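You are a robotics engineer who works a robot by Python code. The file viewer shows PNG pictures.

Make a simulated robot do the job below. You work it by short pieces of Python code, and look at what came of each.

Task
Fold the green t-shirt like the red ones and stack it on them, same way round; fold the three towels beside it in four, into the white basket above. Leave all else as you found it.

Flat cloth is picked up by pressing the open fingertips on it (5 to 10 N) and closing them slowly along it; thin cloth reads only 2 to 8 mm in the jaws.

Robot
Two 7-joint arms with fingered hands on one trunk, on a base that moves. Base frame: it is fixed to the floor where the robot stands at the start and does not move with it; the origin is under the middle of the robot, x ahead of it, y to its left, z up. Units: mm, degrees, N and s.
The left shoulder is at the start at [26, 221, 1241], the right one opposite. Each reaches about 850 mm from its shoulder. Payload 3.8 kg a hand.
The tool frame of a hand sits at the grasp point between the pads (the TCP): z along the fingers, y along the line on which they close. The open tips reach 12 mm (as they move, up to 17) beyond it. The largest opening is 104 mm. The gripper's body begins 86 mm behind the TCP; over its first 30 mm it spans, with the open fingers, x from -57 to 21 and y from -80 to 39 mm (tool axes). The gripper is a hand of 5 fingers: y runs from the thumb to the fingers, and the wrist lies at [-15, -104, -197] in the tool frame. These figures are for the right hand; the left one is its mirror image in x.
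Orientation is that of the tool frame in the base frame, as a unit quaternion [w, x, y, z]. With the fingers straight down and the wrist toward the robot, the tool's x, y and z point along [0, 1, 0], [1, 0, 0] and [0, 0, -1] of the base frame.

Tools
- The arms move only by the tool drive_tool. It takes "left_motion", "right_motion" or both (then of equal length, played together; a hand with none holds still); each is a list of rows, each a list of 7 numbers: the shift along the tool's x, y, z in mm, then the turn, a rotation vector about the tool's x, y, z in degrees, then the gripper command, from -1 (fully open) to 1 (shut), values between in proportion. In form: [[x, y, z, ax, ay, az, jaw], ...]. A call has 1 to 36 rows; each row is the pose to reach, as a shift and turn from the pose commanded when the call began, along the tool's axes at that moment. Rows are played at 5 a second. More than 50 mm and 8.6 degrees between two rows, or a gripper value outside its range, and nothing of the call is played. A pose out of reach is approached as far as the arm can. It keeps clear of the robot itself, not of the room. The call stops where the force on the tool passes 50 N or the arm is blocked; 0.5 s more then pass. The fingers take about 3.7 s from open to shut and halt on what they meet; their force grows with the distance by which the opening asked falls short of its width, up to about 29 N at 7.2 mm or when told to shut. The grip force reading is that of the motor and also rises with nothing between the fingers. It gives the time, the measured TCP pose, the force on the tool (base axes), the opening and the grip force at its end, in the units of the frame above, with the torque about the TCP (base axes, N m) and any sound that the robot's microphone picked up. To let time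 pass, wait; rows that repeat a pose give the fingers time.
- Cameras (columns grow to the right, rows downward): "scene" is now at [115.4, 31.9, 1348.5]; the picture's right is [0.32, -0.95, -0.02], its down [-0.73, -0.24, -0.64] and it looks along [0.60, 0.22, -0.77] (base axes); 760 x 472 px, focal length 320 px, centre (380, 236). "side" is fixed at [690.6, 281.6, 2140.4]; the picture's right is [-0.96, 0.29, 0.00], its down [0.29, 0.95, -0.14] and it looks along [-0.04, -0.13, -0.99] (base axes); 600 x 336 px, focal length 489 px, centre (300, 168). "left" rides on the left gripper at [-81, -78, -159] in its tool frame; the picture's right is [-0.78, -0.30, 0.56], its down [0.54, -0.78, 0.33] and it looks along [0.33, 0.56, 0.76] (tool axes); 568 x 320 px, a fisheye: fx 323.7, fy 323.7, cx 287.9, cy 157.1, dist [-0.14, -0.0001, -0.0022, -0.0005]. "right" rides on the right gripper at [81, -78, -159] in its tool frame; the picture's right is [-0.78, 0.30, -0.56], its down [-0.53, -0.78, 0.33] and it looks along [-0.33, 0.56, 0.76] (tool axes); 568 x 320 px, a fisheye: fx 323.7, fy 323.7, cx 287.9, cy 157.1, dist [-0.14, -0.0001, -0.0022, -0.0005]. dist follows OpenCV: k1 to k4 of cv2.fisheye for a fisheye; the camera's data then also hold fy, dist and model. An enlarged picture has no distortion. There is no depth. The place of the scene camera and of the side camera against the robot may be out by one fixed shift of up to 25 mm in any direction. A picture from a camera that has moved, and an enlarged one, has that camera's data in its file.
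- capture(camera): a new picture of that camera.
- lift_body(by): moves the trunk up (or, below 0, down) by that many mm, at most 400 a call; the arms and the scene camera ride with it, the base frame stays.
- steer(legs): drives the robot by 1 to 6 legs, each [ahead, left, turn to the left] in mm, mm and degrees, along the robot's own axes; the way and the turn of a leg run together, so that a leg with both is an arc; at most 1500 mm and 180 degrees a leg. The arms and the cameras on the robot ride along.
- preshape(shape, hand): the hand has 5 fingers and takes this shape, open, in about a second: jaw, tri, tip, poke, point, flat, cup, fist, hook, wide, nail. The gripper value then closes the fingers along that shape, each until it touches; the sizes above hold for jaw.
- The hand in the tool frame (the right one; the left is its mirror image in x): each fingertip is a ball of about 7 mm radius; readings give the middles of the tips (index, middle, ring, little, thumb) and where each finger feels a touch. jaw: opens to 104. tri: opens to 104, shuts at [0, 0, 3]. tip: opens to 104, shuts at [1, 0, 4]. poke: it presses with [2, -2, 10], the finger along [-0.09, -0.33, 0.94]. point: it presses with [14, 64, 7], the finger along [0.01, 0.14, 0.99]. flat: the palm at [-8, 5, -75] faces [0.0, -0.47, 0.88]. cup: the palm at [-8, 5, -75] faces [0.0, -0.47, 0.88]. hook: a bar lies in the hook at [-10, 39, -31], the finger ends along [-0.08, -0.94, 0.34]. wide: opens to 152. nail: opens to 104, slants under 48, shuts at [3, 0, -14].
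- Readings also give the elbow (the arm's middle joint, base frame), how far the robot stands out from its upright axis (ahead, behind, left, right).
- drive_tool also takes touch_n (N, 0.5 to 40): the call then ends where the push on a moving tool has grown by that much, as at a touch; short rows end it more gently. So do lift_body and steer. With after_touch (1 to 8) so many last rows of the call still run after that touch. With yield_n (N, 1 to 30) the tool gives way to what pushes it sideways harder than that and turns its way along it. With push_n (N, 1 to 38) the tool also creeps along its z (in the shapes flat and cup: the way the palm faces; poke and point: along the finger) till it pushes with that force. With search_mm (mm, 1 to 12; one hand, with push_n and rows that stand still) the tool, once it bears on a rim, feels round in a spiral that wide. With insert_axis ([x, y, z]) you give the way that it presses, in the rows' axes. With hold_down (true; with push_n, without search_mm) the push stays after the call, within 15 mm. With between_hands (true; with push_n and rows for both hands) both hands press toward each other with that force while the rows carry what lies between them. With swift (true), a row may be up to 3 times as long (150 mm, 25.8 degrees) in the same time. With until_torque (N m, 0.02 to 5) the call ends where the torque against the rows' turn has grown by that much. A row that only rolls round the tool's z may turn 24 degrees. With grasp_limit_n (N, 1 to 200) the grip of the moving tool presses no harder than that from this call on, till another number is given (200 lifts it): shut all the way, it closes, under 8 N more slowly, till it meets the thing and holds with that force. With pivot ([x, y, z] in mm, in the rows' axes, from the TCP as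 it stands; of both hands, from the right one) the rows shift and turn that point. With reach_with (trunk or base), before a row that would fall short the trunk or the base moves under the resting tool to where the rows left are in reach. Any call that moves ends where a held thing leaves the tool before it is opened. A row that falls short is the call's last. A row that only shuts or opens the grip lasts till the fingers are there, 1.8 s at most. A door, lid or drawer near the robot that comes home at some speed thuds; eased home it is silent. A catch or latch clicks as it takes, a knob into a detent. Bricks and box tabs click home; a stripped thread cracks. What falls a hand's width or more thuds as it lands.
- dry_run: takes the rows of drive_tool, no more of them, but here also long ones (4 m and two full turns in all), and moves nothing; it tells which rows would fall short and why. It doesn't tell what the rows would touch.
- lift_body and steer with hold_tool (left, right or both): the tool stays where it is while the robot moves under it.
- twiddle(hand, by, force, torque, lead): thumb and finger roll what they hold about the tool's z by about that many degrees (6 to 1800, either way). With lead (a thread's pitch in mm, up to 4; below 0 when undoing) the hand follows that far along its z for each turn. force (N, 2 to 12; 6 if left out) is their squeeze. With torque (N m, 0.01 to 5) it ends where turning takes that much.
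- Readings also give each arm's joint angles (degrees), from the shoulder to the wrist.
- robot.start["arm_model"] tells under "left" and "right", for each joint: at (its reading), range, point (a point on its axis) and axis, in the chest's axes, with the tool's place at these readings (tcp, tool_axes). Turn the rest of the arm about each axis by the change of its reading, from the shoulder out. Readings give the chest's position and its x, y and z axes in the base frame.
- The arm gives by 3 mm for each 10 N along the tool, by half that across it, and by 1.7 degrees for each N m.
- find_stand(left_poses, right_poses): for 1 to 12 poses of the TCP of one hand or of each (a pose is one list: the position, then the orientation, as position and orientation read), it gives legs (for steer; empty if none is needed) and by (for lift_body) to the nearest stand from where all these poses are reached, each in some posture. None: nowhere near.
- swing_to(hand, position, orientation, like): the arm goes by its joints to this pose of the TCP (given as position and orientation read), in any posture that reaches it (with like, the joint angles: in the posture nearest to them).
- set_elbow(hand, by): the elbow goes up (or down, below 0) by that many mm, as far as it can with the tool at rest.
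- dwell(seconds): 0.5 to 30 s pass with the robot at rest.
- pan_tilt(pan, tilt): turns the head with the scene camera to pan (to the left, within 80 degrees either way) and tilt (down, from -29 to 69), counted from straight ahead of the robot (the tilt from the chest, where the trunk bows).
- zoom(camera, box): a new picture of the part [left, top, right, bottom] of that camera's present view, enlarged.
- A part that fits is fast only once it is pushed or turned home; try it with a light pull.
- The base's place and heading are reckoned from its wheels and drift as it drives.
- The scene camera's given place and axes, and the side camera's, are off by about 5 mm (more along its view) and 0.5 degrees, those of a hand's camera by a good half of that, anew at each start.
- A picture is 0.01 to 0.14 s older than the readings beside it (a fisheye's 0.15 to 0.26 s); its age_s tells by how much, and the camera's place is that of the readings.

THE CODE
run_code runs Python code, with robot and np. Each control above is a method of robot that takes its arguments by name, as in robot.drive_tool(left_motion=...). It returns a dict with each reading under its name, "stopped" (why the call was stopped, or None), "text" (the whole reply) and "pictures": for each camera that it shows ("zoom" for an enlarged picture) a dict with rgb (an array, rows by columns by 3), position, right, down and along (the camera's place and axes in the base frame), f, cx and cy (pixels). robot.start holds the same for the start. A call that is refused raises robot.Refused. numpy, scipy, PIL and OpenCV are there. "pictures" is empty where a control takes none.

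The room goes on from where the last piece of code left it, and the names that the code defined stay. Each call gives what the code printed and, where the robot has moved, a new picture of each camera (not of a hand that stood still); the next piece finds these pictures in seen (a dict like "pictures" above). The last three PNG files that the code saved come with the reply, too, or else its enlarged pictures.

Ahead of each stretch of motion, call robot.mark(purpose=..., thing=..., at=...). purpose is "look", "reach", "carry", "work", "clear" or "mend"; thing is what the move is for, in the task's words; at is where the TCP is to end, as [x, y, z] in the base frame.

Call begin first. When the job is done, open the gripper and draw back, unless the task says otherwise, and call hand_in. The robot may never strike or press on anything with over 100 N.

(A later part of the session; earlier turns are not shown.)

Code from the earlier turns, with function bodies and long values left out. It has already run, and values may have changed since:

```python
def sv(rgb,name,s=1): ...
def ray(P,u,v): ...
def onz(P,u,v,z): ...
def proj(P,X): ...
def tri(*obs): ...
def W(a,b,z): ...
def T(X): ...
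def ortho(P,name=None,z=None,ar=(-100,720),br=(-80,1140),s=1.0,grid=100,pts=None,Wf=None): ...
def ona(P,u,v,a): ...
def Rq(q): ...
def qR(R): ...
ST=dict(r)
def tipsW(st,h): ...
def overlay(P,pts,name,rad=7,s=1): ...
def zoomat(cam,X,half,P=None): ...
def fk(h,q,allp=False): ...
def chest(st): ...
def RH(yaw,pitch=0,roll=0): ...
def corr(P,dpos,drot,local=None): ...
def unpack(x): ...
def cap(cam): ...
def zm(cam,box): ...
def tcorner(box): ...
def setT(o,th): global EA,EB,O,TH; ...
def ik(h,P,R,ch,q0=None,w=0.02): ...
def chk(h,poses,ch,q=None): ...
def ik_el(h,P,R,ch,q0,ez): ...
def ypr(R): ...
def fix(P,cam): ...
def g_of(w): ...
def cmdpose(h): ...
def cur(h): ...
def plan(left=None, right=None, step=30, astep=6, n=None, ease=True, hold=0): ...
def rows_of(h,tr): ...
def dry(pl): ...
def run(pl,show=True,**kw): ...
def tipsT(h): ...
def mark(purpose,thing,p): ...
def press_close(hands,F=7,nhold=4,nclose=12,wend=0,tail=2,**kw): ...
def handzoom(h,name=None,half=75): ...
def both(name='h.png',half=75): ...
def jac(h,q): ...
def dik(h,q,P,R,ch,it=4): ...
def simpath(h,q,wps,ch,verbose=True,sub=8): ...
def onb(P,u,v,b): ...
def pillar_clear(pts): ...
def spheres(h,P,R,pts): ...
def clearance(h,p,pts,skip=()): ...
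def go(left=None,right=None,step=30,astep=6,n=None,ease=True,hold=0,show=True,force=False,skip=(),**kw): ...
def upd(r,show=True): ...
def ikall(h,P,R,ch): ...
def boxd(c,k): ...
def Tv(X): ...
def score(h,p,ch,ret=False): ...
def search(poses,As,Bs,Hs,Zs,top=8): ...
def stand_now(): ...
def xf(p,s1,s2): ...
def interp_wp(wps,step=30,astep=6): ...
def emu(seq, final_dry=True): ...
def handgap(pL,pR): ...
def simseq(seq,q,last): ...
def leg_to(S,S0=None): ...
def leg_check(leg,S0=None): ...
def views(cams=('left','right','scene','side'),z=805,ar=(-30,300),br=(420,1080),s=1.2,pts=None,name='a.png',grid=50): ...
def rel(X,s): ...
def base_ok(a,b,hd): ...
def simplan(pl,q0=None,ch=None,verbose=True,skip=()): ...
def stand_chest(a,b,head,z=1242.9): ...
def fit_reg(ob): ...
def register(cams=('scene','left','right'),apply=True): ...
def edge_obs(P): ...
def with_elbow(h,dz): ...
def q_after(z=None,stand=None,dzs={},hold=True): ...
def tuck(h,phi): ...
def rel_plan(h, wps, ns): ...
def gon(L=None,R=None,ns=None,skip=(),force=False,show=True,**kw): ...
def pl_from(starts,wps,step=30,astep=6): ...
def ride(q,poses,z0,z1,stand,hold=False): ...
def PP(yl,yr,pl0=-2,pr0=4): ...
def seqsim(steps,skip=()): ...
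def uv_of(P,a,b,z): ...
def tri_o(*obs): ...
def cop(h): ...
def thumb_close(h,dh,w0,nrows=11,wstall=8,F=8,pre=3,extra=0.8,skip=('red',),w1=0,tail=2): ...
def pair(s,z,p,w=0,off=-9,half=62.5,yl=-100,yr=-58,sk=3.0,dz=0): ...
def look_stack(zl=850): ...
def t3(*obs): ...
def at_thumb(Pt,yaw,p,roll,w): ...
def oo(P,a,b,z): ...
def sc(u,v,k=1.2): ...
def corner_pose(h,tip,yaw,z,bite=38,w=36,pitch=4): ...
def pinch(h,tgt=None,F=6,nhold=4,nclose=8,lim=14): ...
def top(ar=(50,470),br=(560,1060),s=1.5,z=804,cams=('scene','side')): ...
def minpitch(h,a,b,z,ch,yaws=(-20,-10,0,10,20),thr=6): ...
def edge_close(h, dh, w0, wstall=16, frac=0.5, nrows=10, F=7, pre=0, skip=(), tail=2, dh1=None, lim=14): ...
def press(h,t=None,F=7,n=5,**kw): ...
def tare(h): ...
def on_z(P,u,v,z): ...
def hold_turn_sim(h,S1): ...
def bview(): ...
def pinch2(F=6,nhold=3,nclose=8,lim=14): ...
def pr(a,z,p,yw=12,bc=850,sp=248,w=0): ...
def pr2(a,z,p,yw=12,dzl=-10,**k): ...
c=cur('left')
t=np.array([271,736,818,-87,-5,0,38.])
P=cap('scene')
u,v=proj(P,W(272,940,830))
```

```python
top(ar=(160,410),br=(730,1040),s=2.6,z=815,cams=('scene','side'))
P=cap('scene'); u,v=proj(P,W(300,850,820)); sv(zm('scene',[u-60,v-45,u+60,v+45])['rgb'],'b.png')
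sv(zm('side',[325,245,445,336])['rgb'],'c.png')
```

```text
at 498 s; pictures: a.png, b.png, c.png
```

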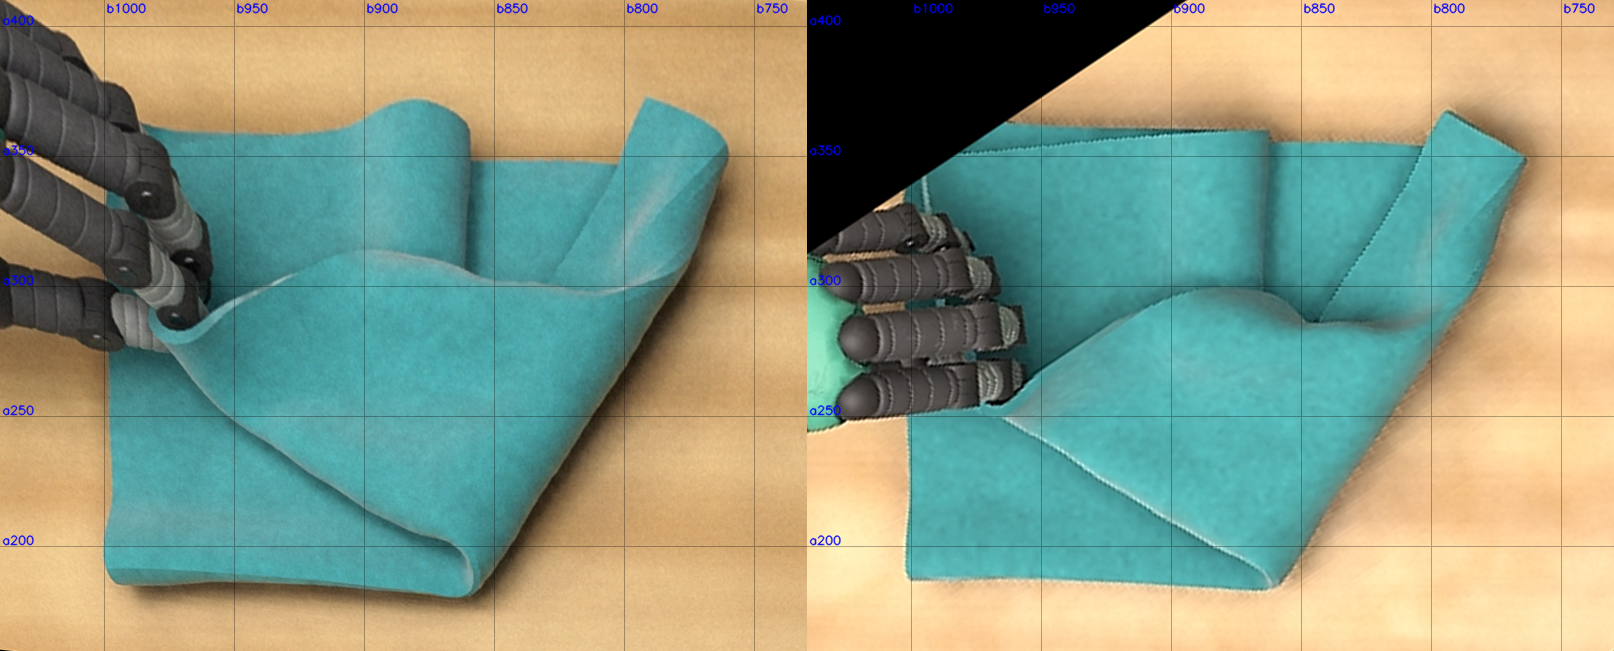

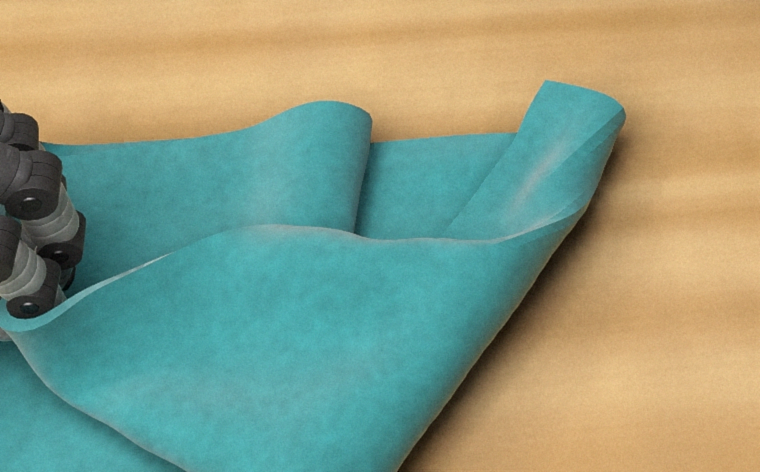

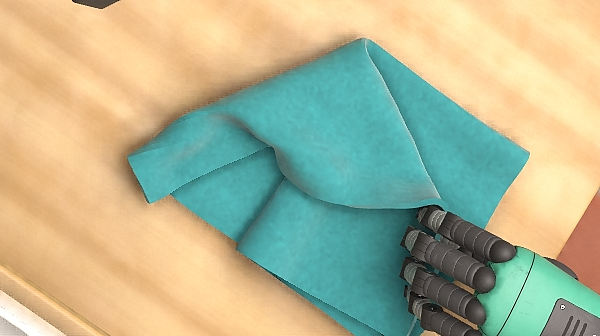

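```python
mark('mend','teal towel',(271,745,820))
r=go([(274,938,868,-85,27,0,0),(273,895,900,-85,16,0,0),(272,840,905,-86,4,0,0),(271,780,878,-86,-5,0,0),(271,748,848,-87,-8,0,0)],None,step=28)
top(ar=(160,410),br=(680,1040),s=2.2,z=808,cams=('scene','side'))
sv(zm('right',[0,130,130,300])['rgb'],'g.png')
```

```text
sim l err 0 limit margin 22(j6) end q [ 51   4 -44  65  57 -82 -54] elb [  -4  987 1031] {'table': (56, 'hand3')}
sim arms gap 66 ('hand1', 'hand4', 9)
dry: 11 rows; every row is in reach
t 500.6 stopped: None
  l T [271.  747.1 848.5] ypr [-87.   -7.9  -0.1] F [-0.4  0.   0. ] w 6.8 g 14.1 q [ 52   4 -45  65  58 -82 -54] elb [  -2  988 1033]
  r T [370.7 580.2 894.6] ypr [ 2.3  5.  -0.7] F [-0.5 -0.3 -0.4] w 30.5 g 0.1 q [ 30  22 -18  95  13 -74  22] elb [-39 440 980]
at 501 s; pictures: scene, left, side, a.png, g.png
```

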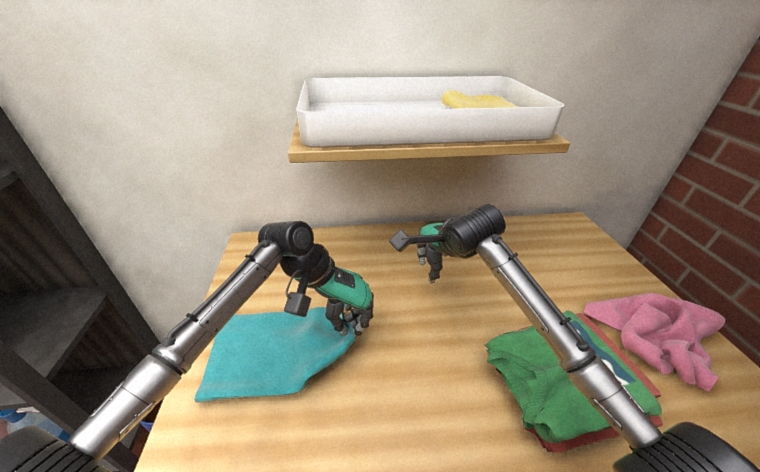

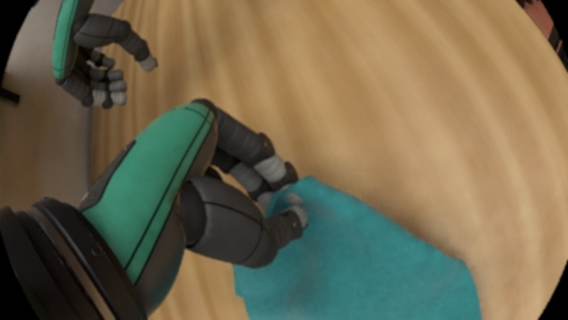

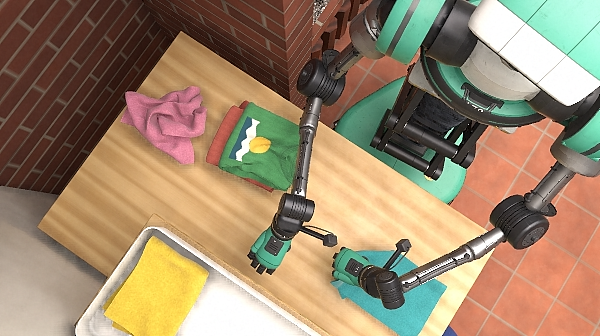

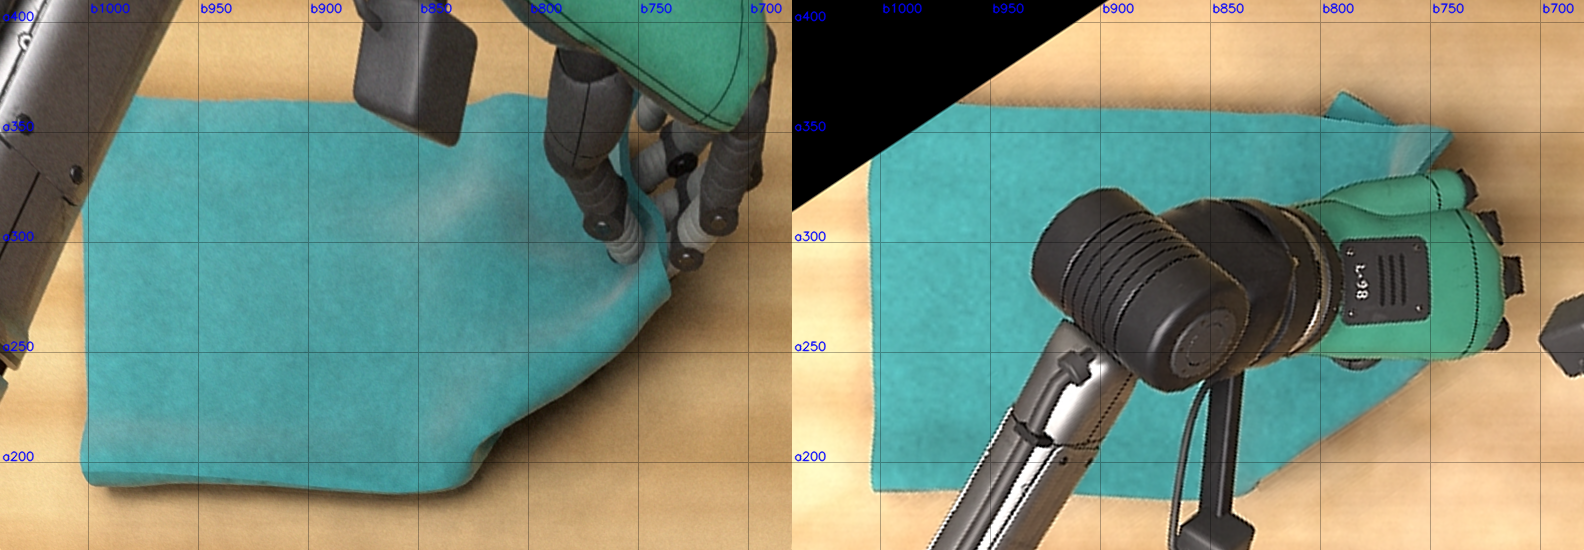

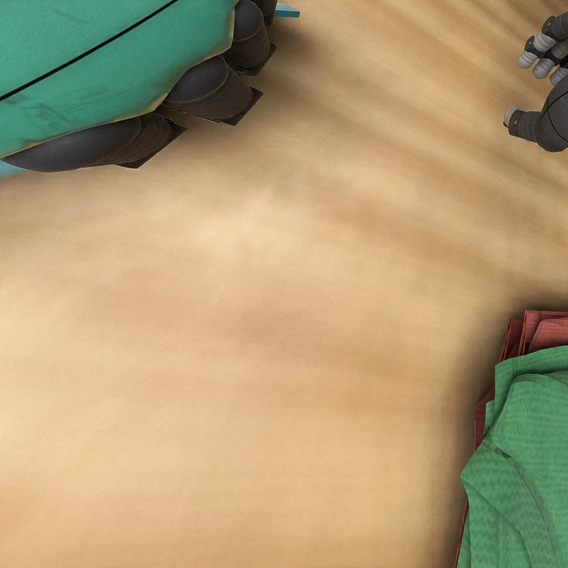

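```python
mark('mend','teal towel',(290,800,890))
r=gon([(271,736,828,-87,-10,0,0),(271,735,829,-87,-10,0,24),(274,738,865,-84,-8,0,30),(310,880,900,-35,-4,0,36),(345,965,870,0,-4,0,36)],None,[2,4,2,8,6])
top(ar=(160,410),br=(680,1040),s=2.2,z=808,cams=('scene','side'))
handzoom('left','h.png',half=90)
sv(zm('right',[0,60,200,260])['rgb'],'g.png')
```

```text
sim l err 0 limit margin 24(j2) end q [ 40  20 -28  82  23 -75  19] elb [ -54 1071 1005] {'table': (43, 'hand0')}
sim arms gap 49 ('hand1', 'hand4', 7)
dry: 22 rows; every row is in reach
t 506.1 stopped: None
  l T [345.4 965.6 870.2] ypr [-0.2 -3.8  0.1] F [-0.6 -0.   0.2] w 36.2 g 0.0 q [ 40  20 -28  82  22 -75  19] elb [ -55 1070 1004]
  r T [370.8 580.2 894.5] ypr [ 2.3  5.  -0.7] F [-0.2 -0.2 -0.2] w 30.5 g 0.1 q [ 30  22 -18  95  13 -74  22] elb [-39 440 980]
at 506 s; pictures: scene, left, side, a.png, h.png, g.png
```

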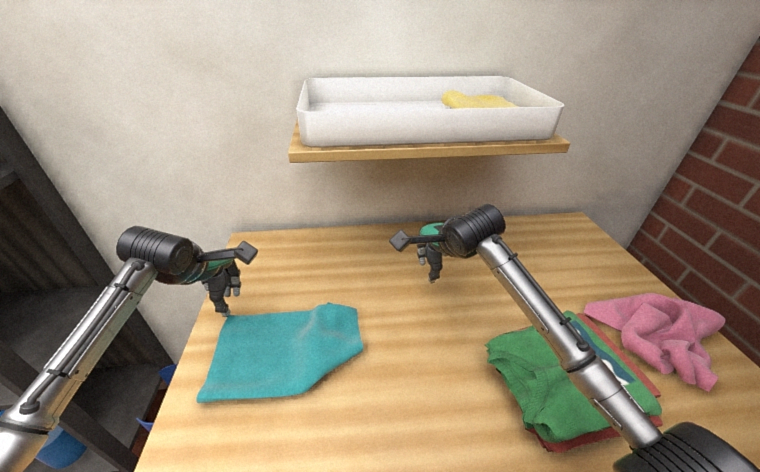

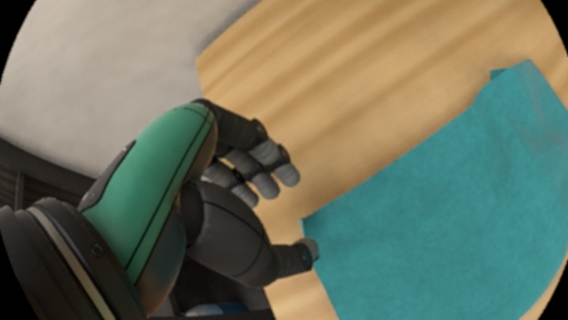

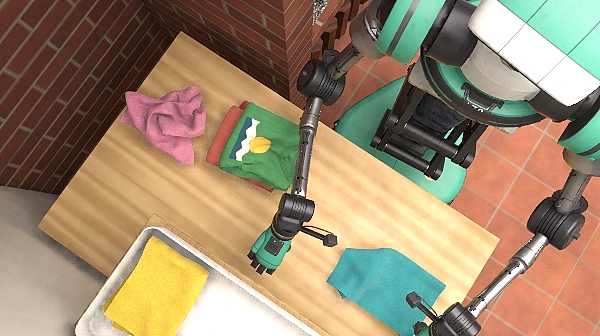

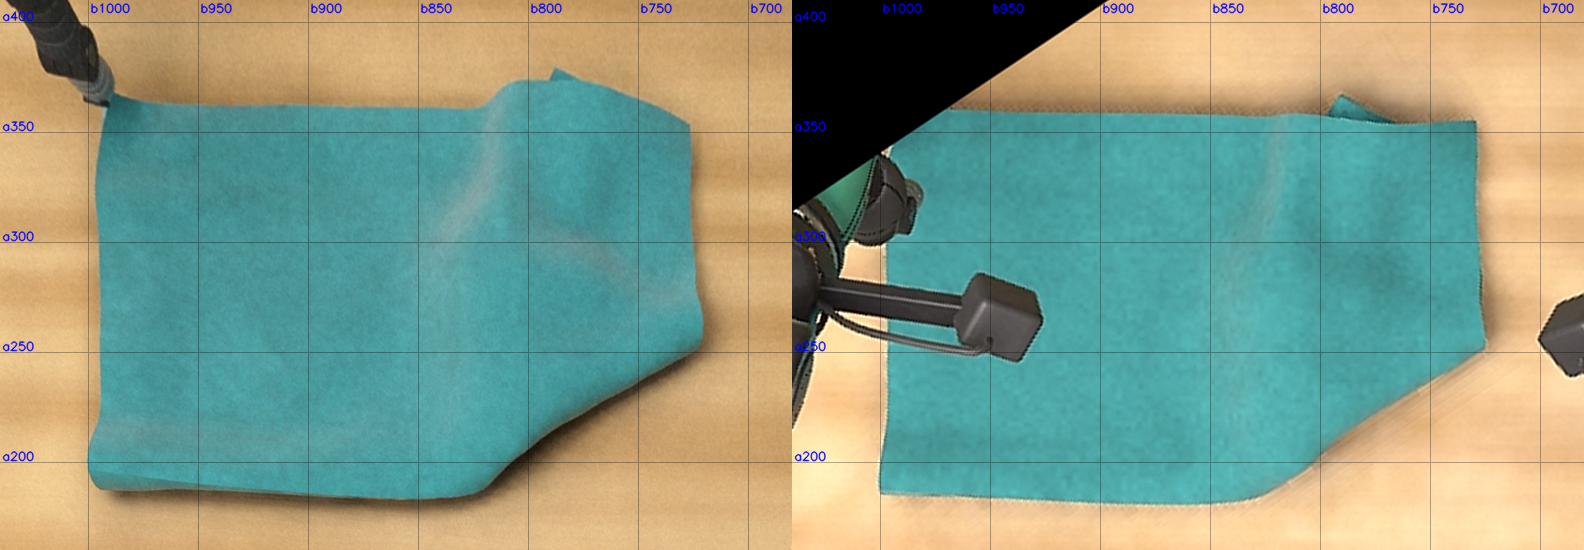

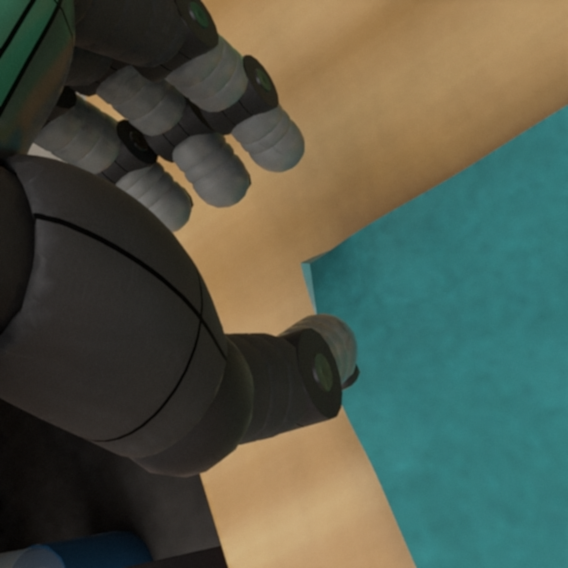

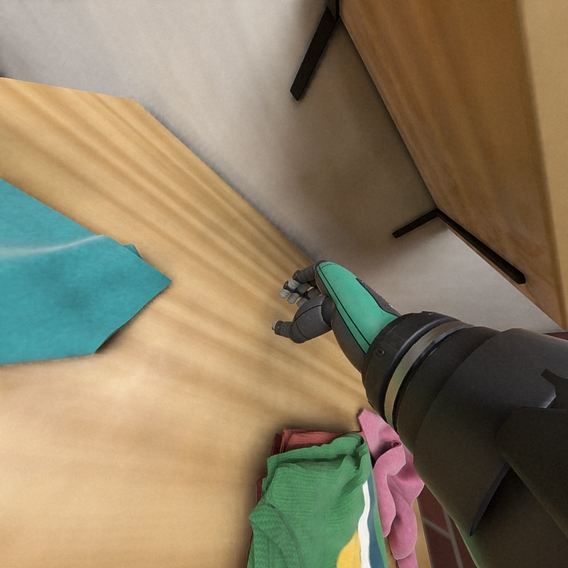

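```python
mark('mend','teal towel',(353,741,815))
r=go([(352,975,852,-2,-1,0,34),(360,980,834,-2,0,0,34)],[(362,680,875,2,0,0,34),(354,740,836,2,-2,0,34)],step=28)
i1=ortho(handzoom('left',half=85),None,z=808,ar=(300,420),br=(920,1040),s=4.5,grid=20); i2=ortho(handzoom('right',half=85),None,z=805,ar=(300,420),br=(690,810),s=4.5,grid=20)
sv(np.hstack([i1,i2]),'a.png'); both()
print(tipsT('left'),tipsT('right'))
```

```text
sim l err 0 limit margin 40(j6) end q [ 38  20 -28  77  22 -64  15] elb [ -63 1071  998] {'table': (56, 'hand0')}
sim r err 0 limit margin 26(j2) end q [ 37   4 -31  78   1 -75  34] elb [-12 540 983] {'pillar': (56, 'upper'), 'table': (56, 'hand0'), 'red': (67, 'upper'), 'red2': (51, 'upper')}
sim arms gap 29 ('hand4', 'hand4', 7)
dry: 8 rows; every row is in reach
t 508.2 stopped: None
  l T [359.9 980.1 833.9] ypr [-1.8 -0.1 -0. ] F [-0.3 -0.2  0.1] w 35.4 g 0.1 q [ 39  21 -29  77  23 -64  16] elb [ -63 1074 1000]
  r T [354.3 740.5 836.9] ypr [ 1.9 -1.7  0.2] F [-0.1 -0.3  0.1] w 31.9 g 0.1 q [ 42  10 -41  78   8 -74  42] elb [  5 513 998]
[[ 383.7  972.5  829.9]
 [ 384.1  989.6  829.8]
 [ 384.9 1006.4  834.1]
 [ 388.  1023.1  846.3]
 [ 335.1  981.4  831.2]] [[377.7 747.  831.9]
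 [378.5 730.5 831.8]
 [380.1 713.7 834.7]
 [382.2 698.3 848. ]
 [330.1 738.8 834.4]]
at 508 s; pictures: scene, right, left, side, a.png, h.png
```

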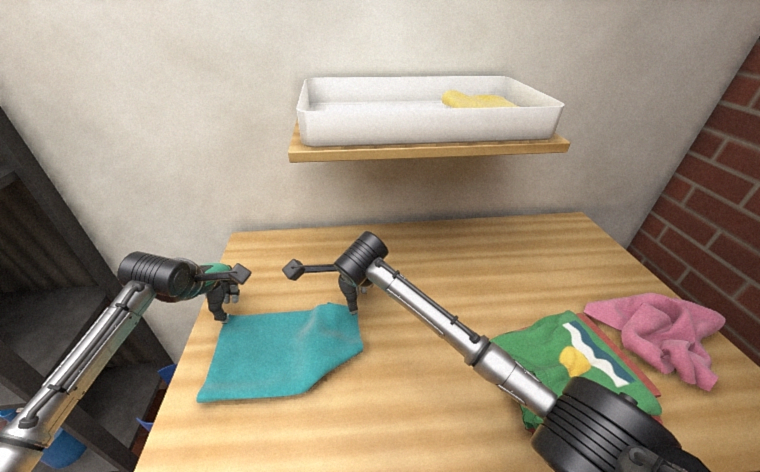

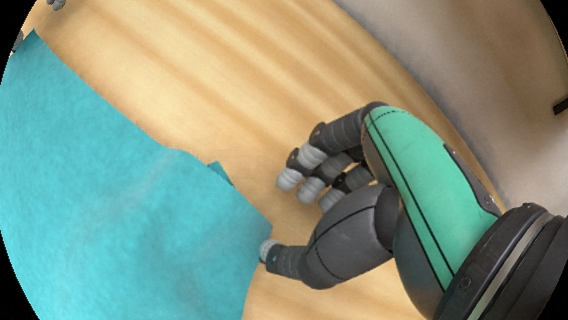

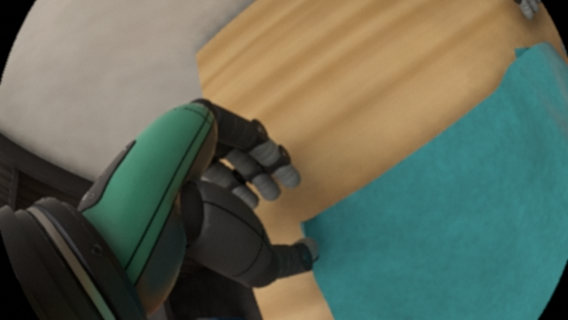

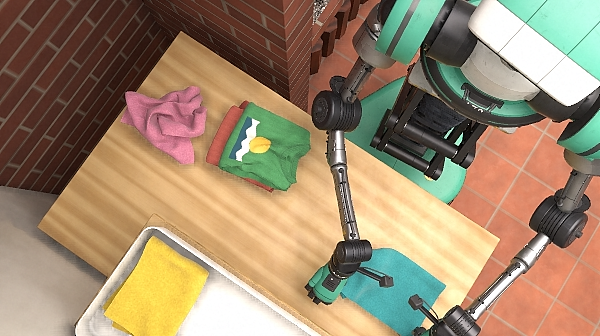

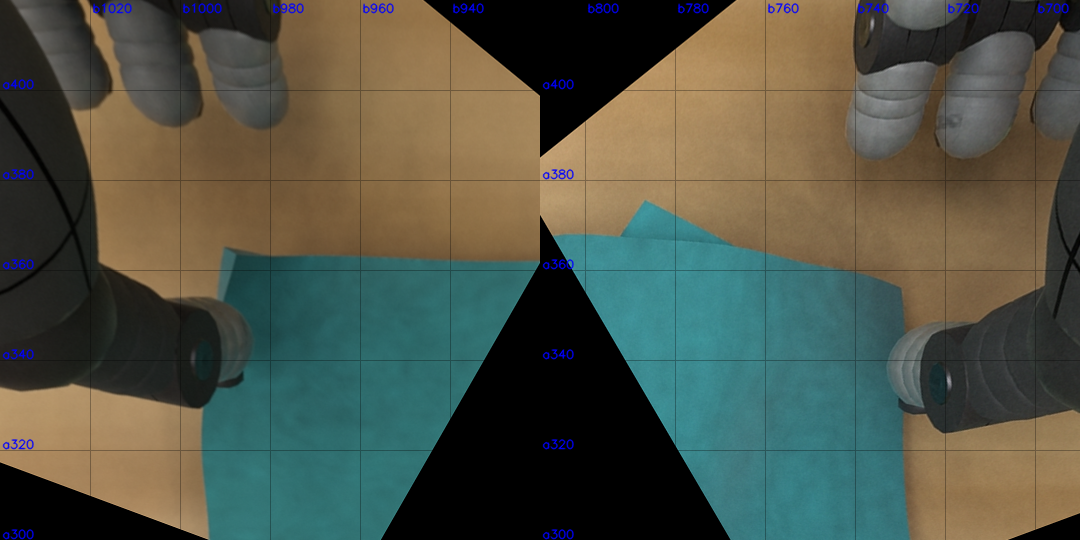

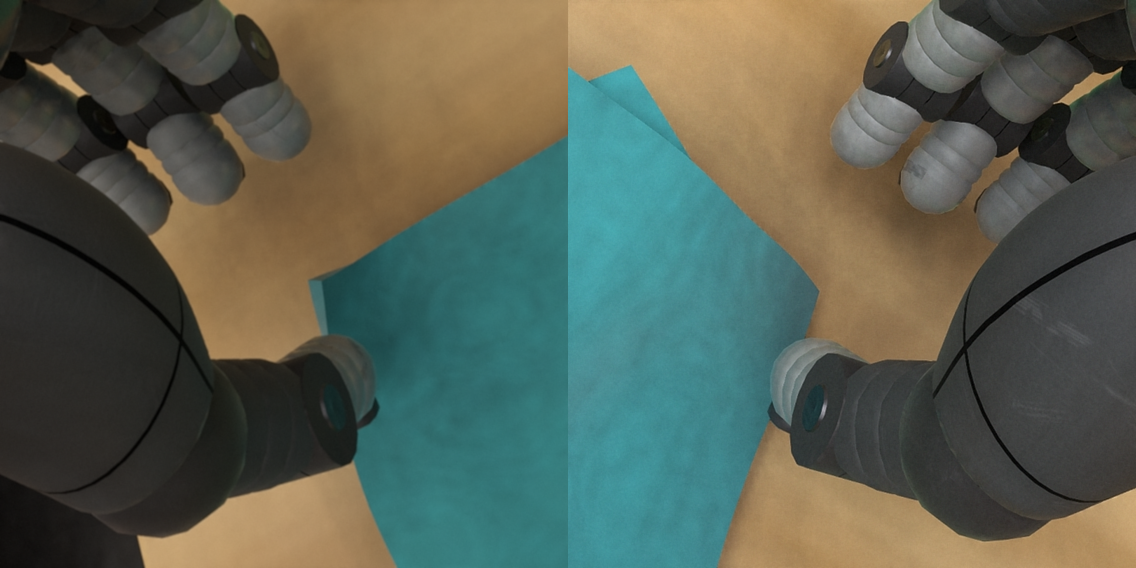

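```python
def edge_traj(c,dh,w0,wstall=16,frac=0.5,nrows=10,pre=0,tail=2,dh1=None):
    R=RH(*c[3:6]); s0=w0+14; X0=W(*c[:3]); dh1=dh if dh1 is None else dh1
    Pt=X0+R@np.array([0,-s0/2,3.]); Pf=X0+R@np.array([0,s0/2,3.]); d=Pf-Pt; d[2]=0; L0=np.linalg.norm(d); d/=L0
    zl=min(Pt[2],Pf[2]); tr=[]
    for w in [w0]*pre+list(np.linspace(w0,0,nrows+1)[1:])+[0]*tail:
        we=max(w,wstall); s=we+14; dd=dh+(dh1-dh)*(w0-we)/(w0-wstall); p=np.degrees(np.arcsin(dd/s)); R=RH(c[3],p,c[5]); Lh=s*np.cos(np.radians(p))
        X=Pt+d*frac*(L0-Lh); X[2]=zl if dd>0 else zl-dd
        X=X-R@np.array([0,-s/2,3.]); tr.append(np.r_[T(X),c[3],p,c[5],w])
    return np.array(tr)
r=go([(355,977,820,-2,-2.4,0,34)],[(352,744,820,2,-2,0,34)],step=12,show=False)
tare('left'); tare('right')
pl={'left':edge_traj(cur('left'),-2,34,wstall=8,frac=0.0,nrows=9,pre=4),'right':edge_traj(cur('right'),-1.7,34,wstall=8,frac=0.1,nrows=9,pre=4)}
ok,_=simplan(pl)
r=run(pl,push_n=5,grasp_limit_n=14)
print(tipsT('left'),tipsT('right'),cop('left'),cop('right')); both(half=55)
```

```text
sim l err 0 limit margin 43(j2) end q [ 39  20 -29  75  23 -65  15] elb [ -60 1070 1000] {'table': (40, 'hand0')}
sim r err 0 limit margin 32(j2) end q [ 41   9 -42  76   7 -72  42] elb [  2 516 995] {'table': (40, 'hand0'), 'red2': (56, 'upper')}
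sim arms gap 22 ('hand4', 'hand4', 2)
dry: 3 rows; every row is in reach
sim l err 0 limit margin 43(j2) end q [ 39  21 -29  76  24 -68  15] elb [ -62 1073  999] {'table': (39, 'hand0')}
sim r err 0 limit margin 32(j2) end q [ 41   9 -41  77   9 -75  41] elb [  1 516 994] {'table': (38, 'hand0'), 'red2': (55, 'upper')}
sim arms gap 22 ('hand4', 'hand4', 0)
t 513.2 stopped: None
  l T [342.1 976.9 813.2] ypr [-2. -5.  0.] F [-0.5 -0.3  5.3] w 13.5 g 14.1 q [ 38  20 -29  76  24 -67  15] elb [ -64 1071  998]
  r T [342.6 744.  816.2] ypr [ 1.9 -3.8  0.3] F [ 1.4 -0.2  4.2] w 12.7 g 14.0 q [ 40   9 -41  76   8 -74  42] elb [  0 516 993]
   ['right_touch: [[10.0, 17.6, 12.9], -, -, -, -]']
[[ 357.3  970.6  807. ]
 [ 353.   987.5  809.6]
 [ 351.7 1003.3  812.4]
 [ 354.6 1019.6  823.9]
 [ 332.1  977.1  813.7]] [[358.9 749.8 810.4]
 [352.5 733.8 813.5]
 [351.5 716.2 814.1]
 [354.6 702.4 827.4]
 [334.9 742.1 815. ]] (array([-0.2, -0.6, -5.2]), np.float64(-2.3), np.float64(1.5)) (array([-0.1,  1.1, -4.3]), np.float64(23.2), np.float64(27.8))
at 513 s; pictures: scene, right, left, side, h.png
```

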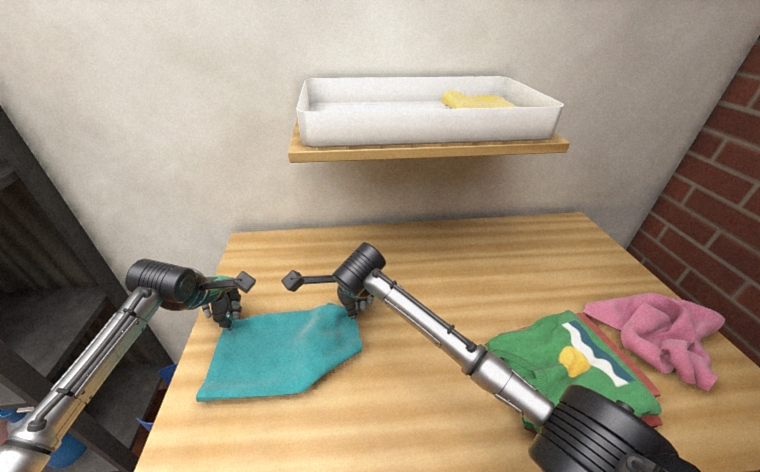

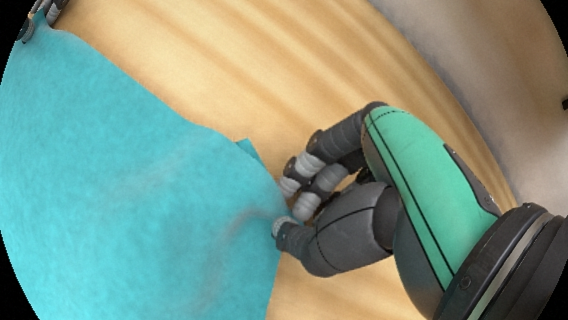

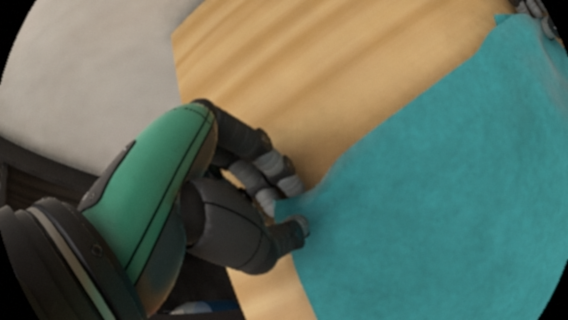

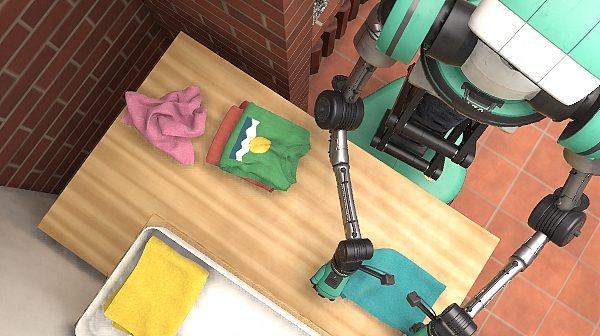

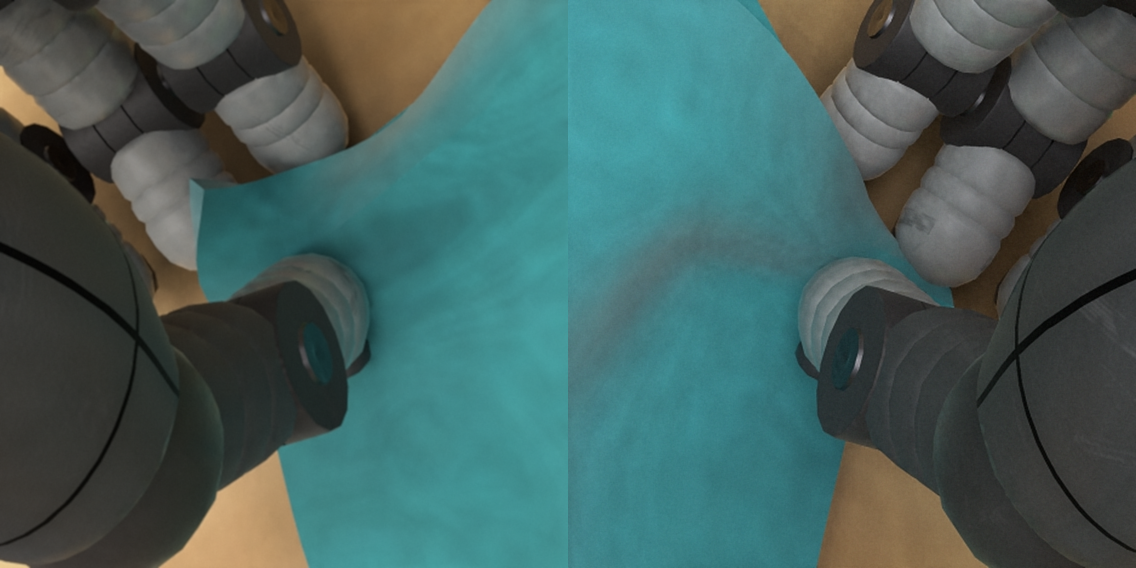

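```python
r=gon([(340,977,822,-2,-4,0,0),(332,978,850,-4,-2,0,0)],[(341,744,825,2,-3,0,0),(332,742,852,4,-2,0,0)],[3,3])
print(ST['left_fingertips'],ST['right_fingertips']); both(half=70)
top(ar=(160,410),br=(680,1040),s=2.2,z=808,cams=('scene','side'))
```

```text
sim l err 0 limit margin 43(j2) end q [ 36  24 -28  85  26 -70  15] elb [ -77 1087  997] {'table': (34, 'hand0')}
sim r err 0 limit margin 32(j2) end q [ 40  12 -41  85   9 -78  40] elb [ -4 503 992] {'table': (38, 'hand0'), 'red2': (55, 'upper')}
sim arms gap 22 ('hand4', 'hand4', 2)
dry: 6 rows; every row is in reach
t 515.0 stopped: None
  l T [331.5 978.9 848.2] ypr [-4.1 -2.6 -0. ] F [-0.1 -0.2 -0.1] w 9.2 g 14.4 q [ 36  24 -28  85  26 -70  15] elb [ -76 1088  997]
  r T [331.5 741.5 849.4] ypr [ 4.2 -3.  -0.4] F [ 0.  -0.3 -0.4] w 7.0 g 13.6 q [ 41  13 -42  85  11 -78  41] elb [  1 499 996]
[[-6.2, 12.2, 4.3], [11.4, 9.1, 2.8], [26.8, 6.2, -0.1], [42.2, 8.3, -11.8], [-3.6, -4.9, -0.7]] [[7.4, 9.6, 3.9], [-10.1, 6.7, 2.5], [-27.7, 6.3, 0.6], [-41.9, 7.6, -12.1], [-2.1, -3.7, 0.1]]
at 515 s; pictures: scene, right, left, side, h.png, a.png
```

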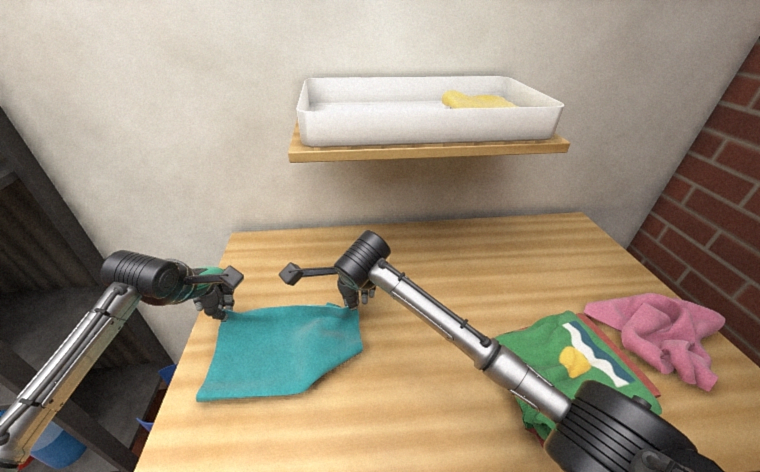

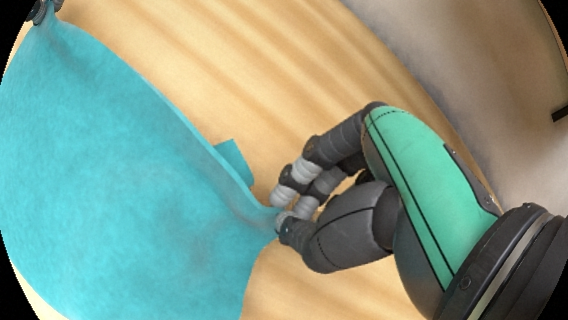

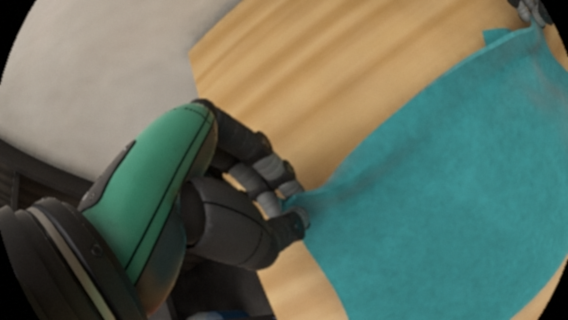

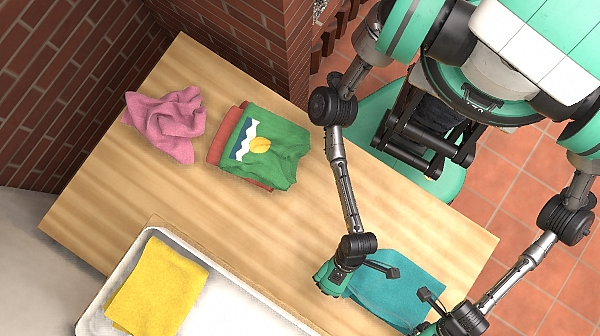

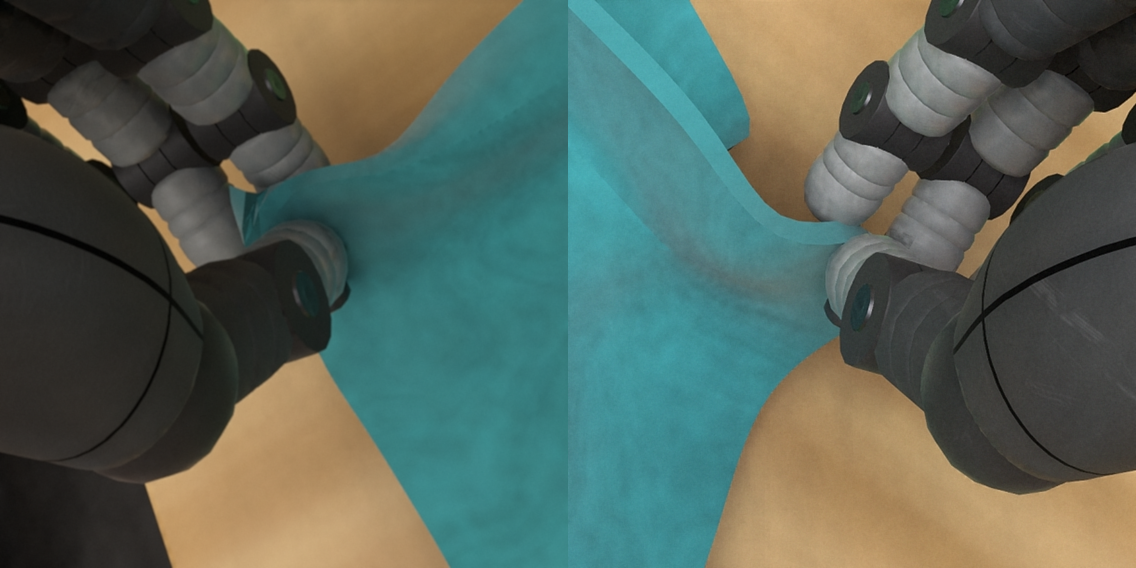

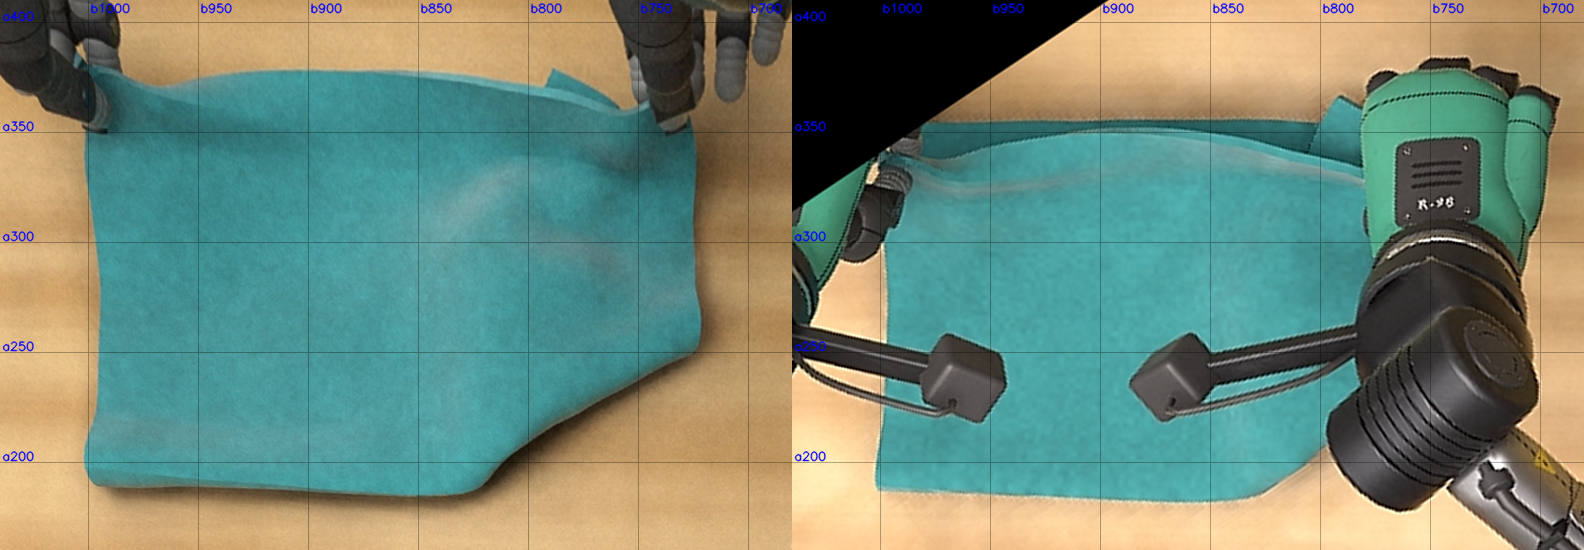

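```python
mark('mend','teal towel',(325,740,1190))
r=go([(300,981,930,-7,2,0,0),(300,982,1040,-10,12,0,0),(322,982,1140,-12,24,0,0)],[(300,740,930,7,2,0,0),(300,739,1040,10,12,0,0),(322,739,1140,12,24,0,0)],step=26,show=False)
print(r['stopped'])
r=upd(robot.lift_body(by=45))
both(half=60)
sv(zm('scene',[170,90,480,380])['rgb'],'a.png')
```

```text
sim l err 0 limit margin 30(j4) end q [ 46  31 -14 112  38 -79  13] elb [ -57 1130 1044] {}
sim r err 0 limit margin 21(j6) end q [ 54  18 -35 115  12 -91  35] elb [  45  476 1050] {'shelf': (62, 'hand0'), 'basket': (58, 'hand0'), 'red2': (57, 'upper')}
sim arms gap 34 ('hand4', 'hand4', 0)
dry: 14 rows; every row is in reach
None
t 519.7 stopped: None
  l T [ 321.5  981.5 1183.7] ypr [-11.8  24.5   0.3] F [-0.6  0.1 -0.3] w 7.3 g 13.5 q [ 45  33 -16 111  38 -76  14] elb [ -67 1135 1096]
  r T [ 321.8  739.  1183.9] ypr [11.9 24.5 -0. ] F [-0.  -0.5 -0.6] w 4.1 g 14.2 q [ 47   9 -28 113   5 -91  26] elb [  23  513 1072]
at 521 s; pictures: scene, right, left, side, h.png, a.png
```

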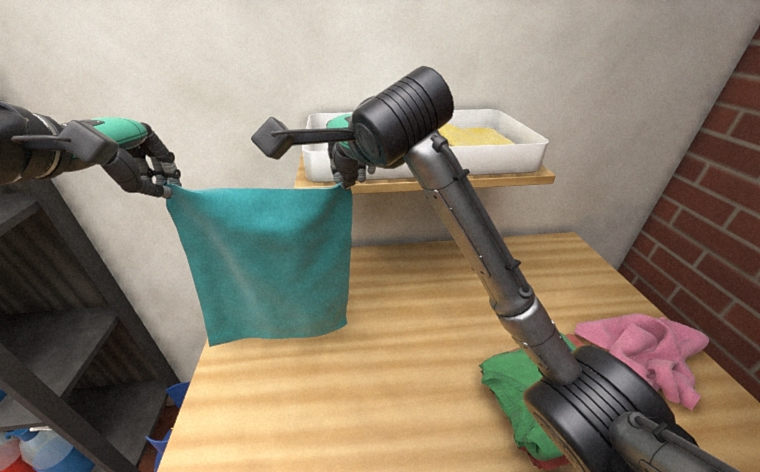

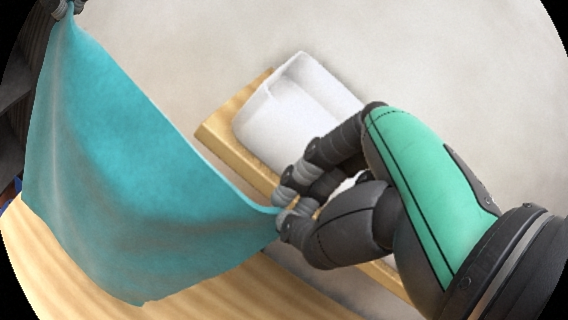

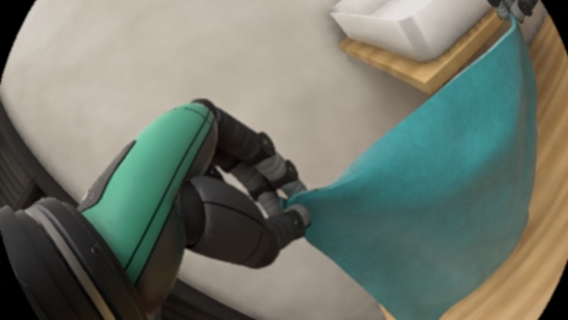

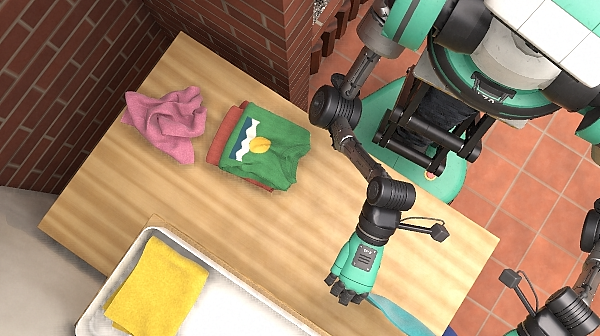

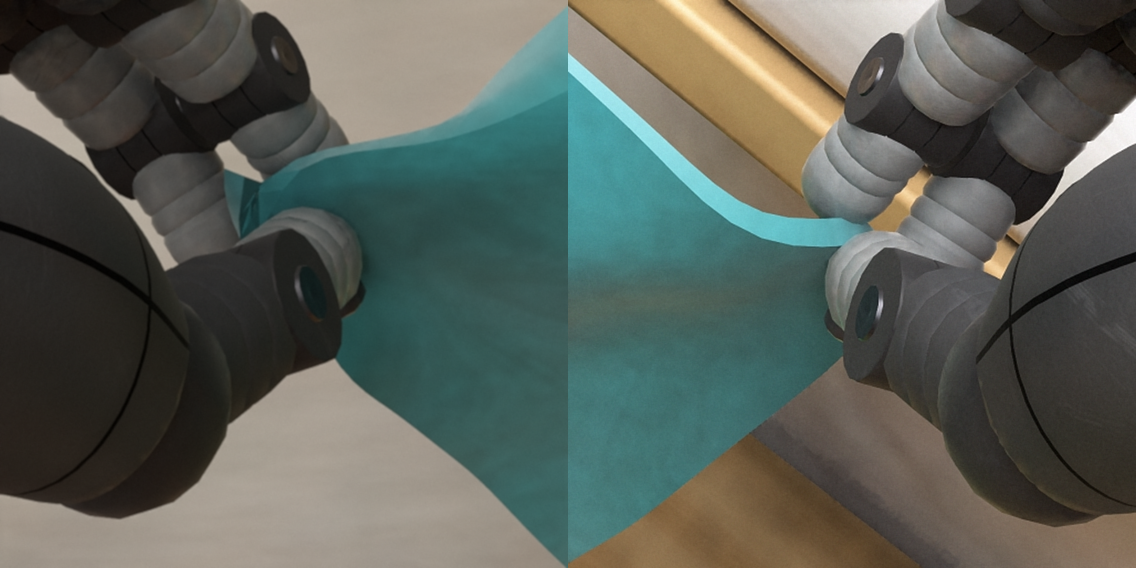

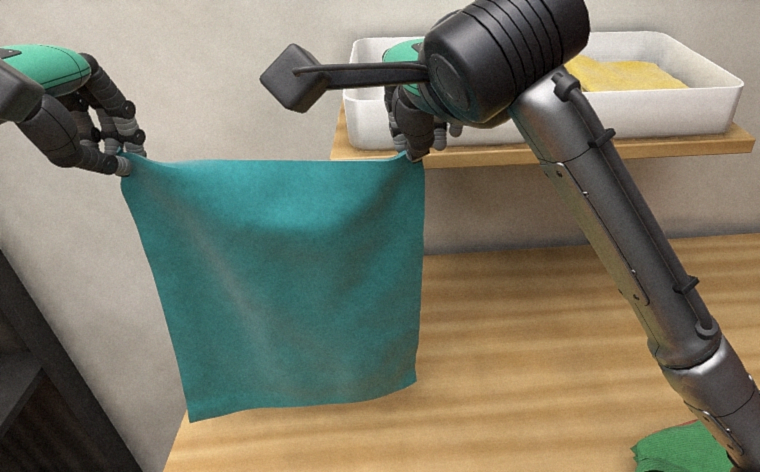

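```python
Pc=cap('scene'); Pr=cap('right'); Pl=cap('left')
print(t3((Pc,210,345),(Pr,22,197)), t3((Pc,346,323),(Pr,142,305)))
sv(np.hstack([zm('scene',[195,295,365,365])['rgb']]),'a.png'); sv(Pr['rgb'],'b.png')
```

```text
(array([ 318.8, 1020.3,  849.8]), array([0.8, 0.8])) (array([361.7, 752. , 825.5]), array([0.4, 0.4]))
at 522 s; pictures: a.png, b.png
```

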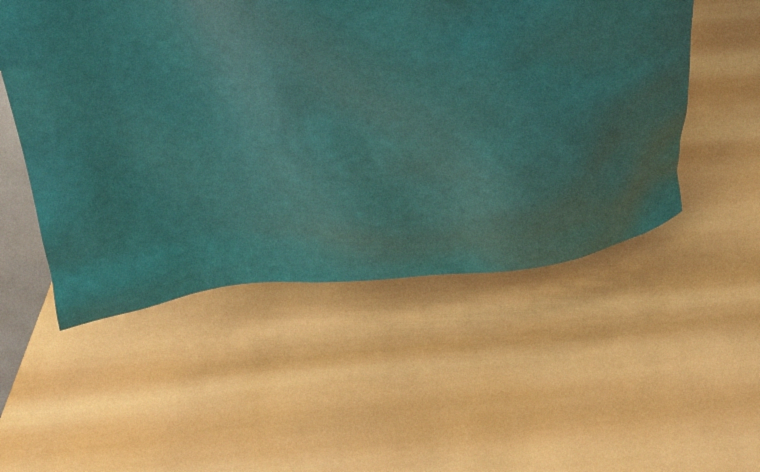

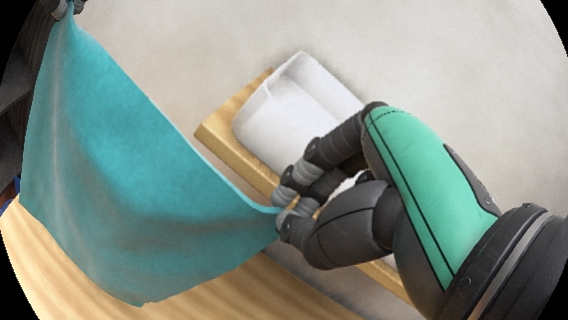

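```python
mark('work','teal towel',(290,738,890))
zs=[(310,1172,24),(304,1148,23),(262,1104,17),(205,1040,8),(152,968,-3),(224,941,-10),(290,890,-18)]
Lf=[(a-(0 if i<4 else 8),987,z-(18 if i<4 else 12 if i==4 else 6),-11,p,0,0) for i,(a,z,p) in enumerate(zs)]
Rf=[(a,738,z,11,p,0,0) for a,z,p in zs]
r=gon(Lf,Rf,[3,2,3,4,4,4,4])
top(ar=(140,420),br=(660,1060),s=1.8,z=804,cams=('scene','side'))
views(cams=('left','right'),z=804,ar=(140,420),br=(660,1060),s=1.8,name='b.png')
```

```text
sim l err 0 limit margin 13(j4) end q [ 39  25 -31  80  36 -83   7] elb [ -68 1093 1061] {}
sim r err 0 limit margin 13(j6) end q [ 38   5 -31  79  14 -90  24] elb [ -11  536 1038] {}
sim arms gap 47 ('hand4', 'hand4', 23)
dry: 24 rows; every row is in reach
t 527.6 stopped: None
  l T [279.6 985.  885.6] ypr [-11.3 -18.5  -0.2] F [-0.7 -1.5 -0.1] w 7.0 g 13.7 q [ 39  25 -31  80  36 -84   7] elb [ -68 1093 1061]
  r T [287.6 737.7 891. ] ypr [ 11.  -18.5   0.1] F [-0.1  0.5  0. ] w 3.5 g 13.7 q [ 42  11 -40  79  23 -88  30] elb [   5  509 1054]
at 528 s; pictures: scene, right, left, side, a.png, b.png
```

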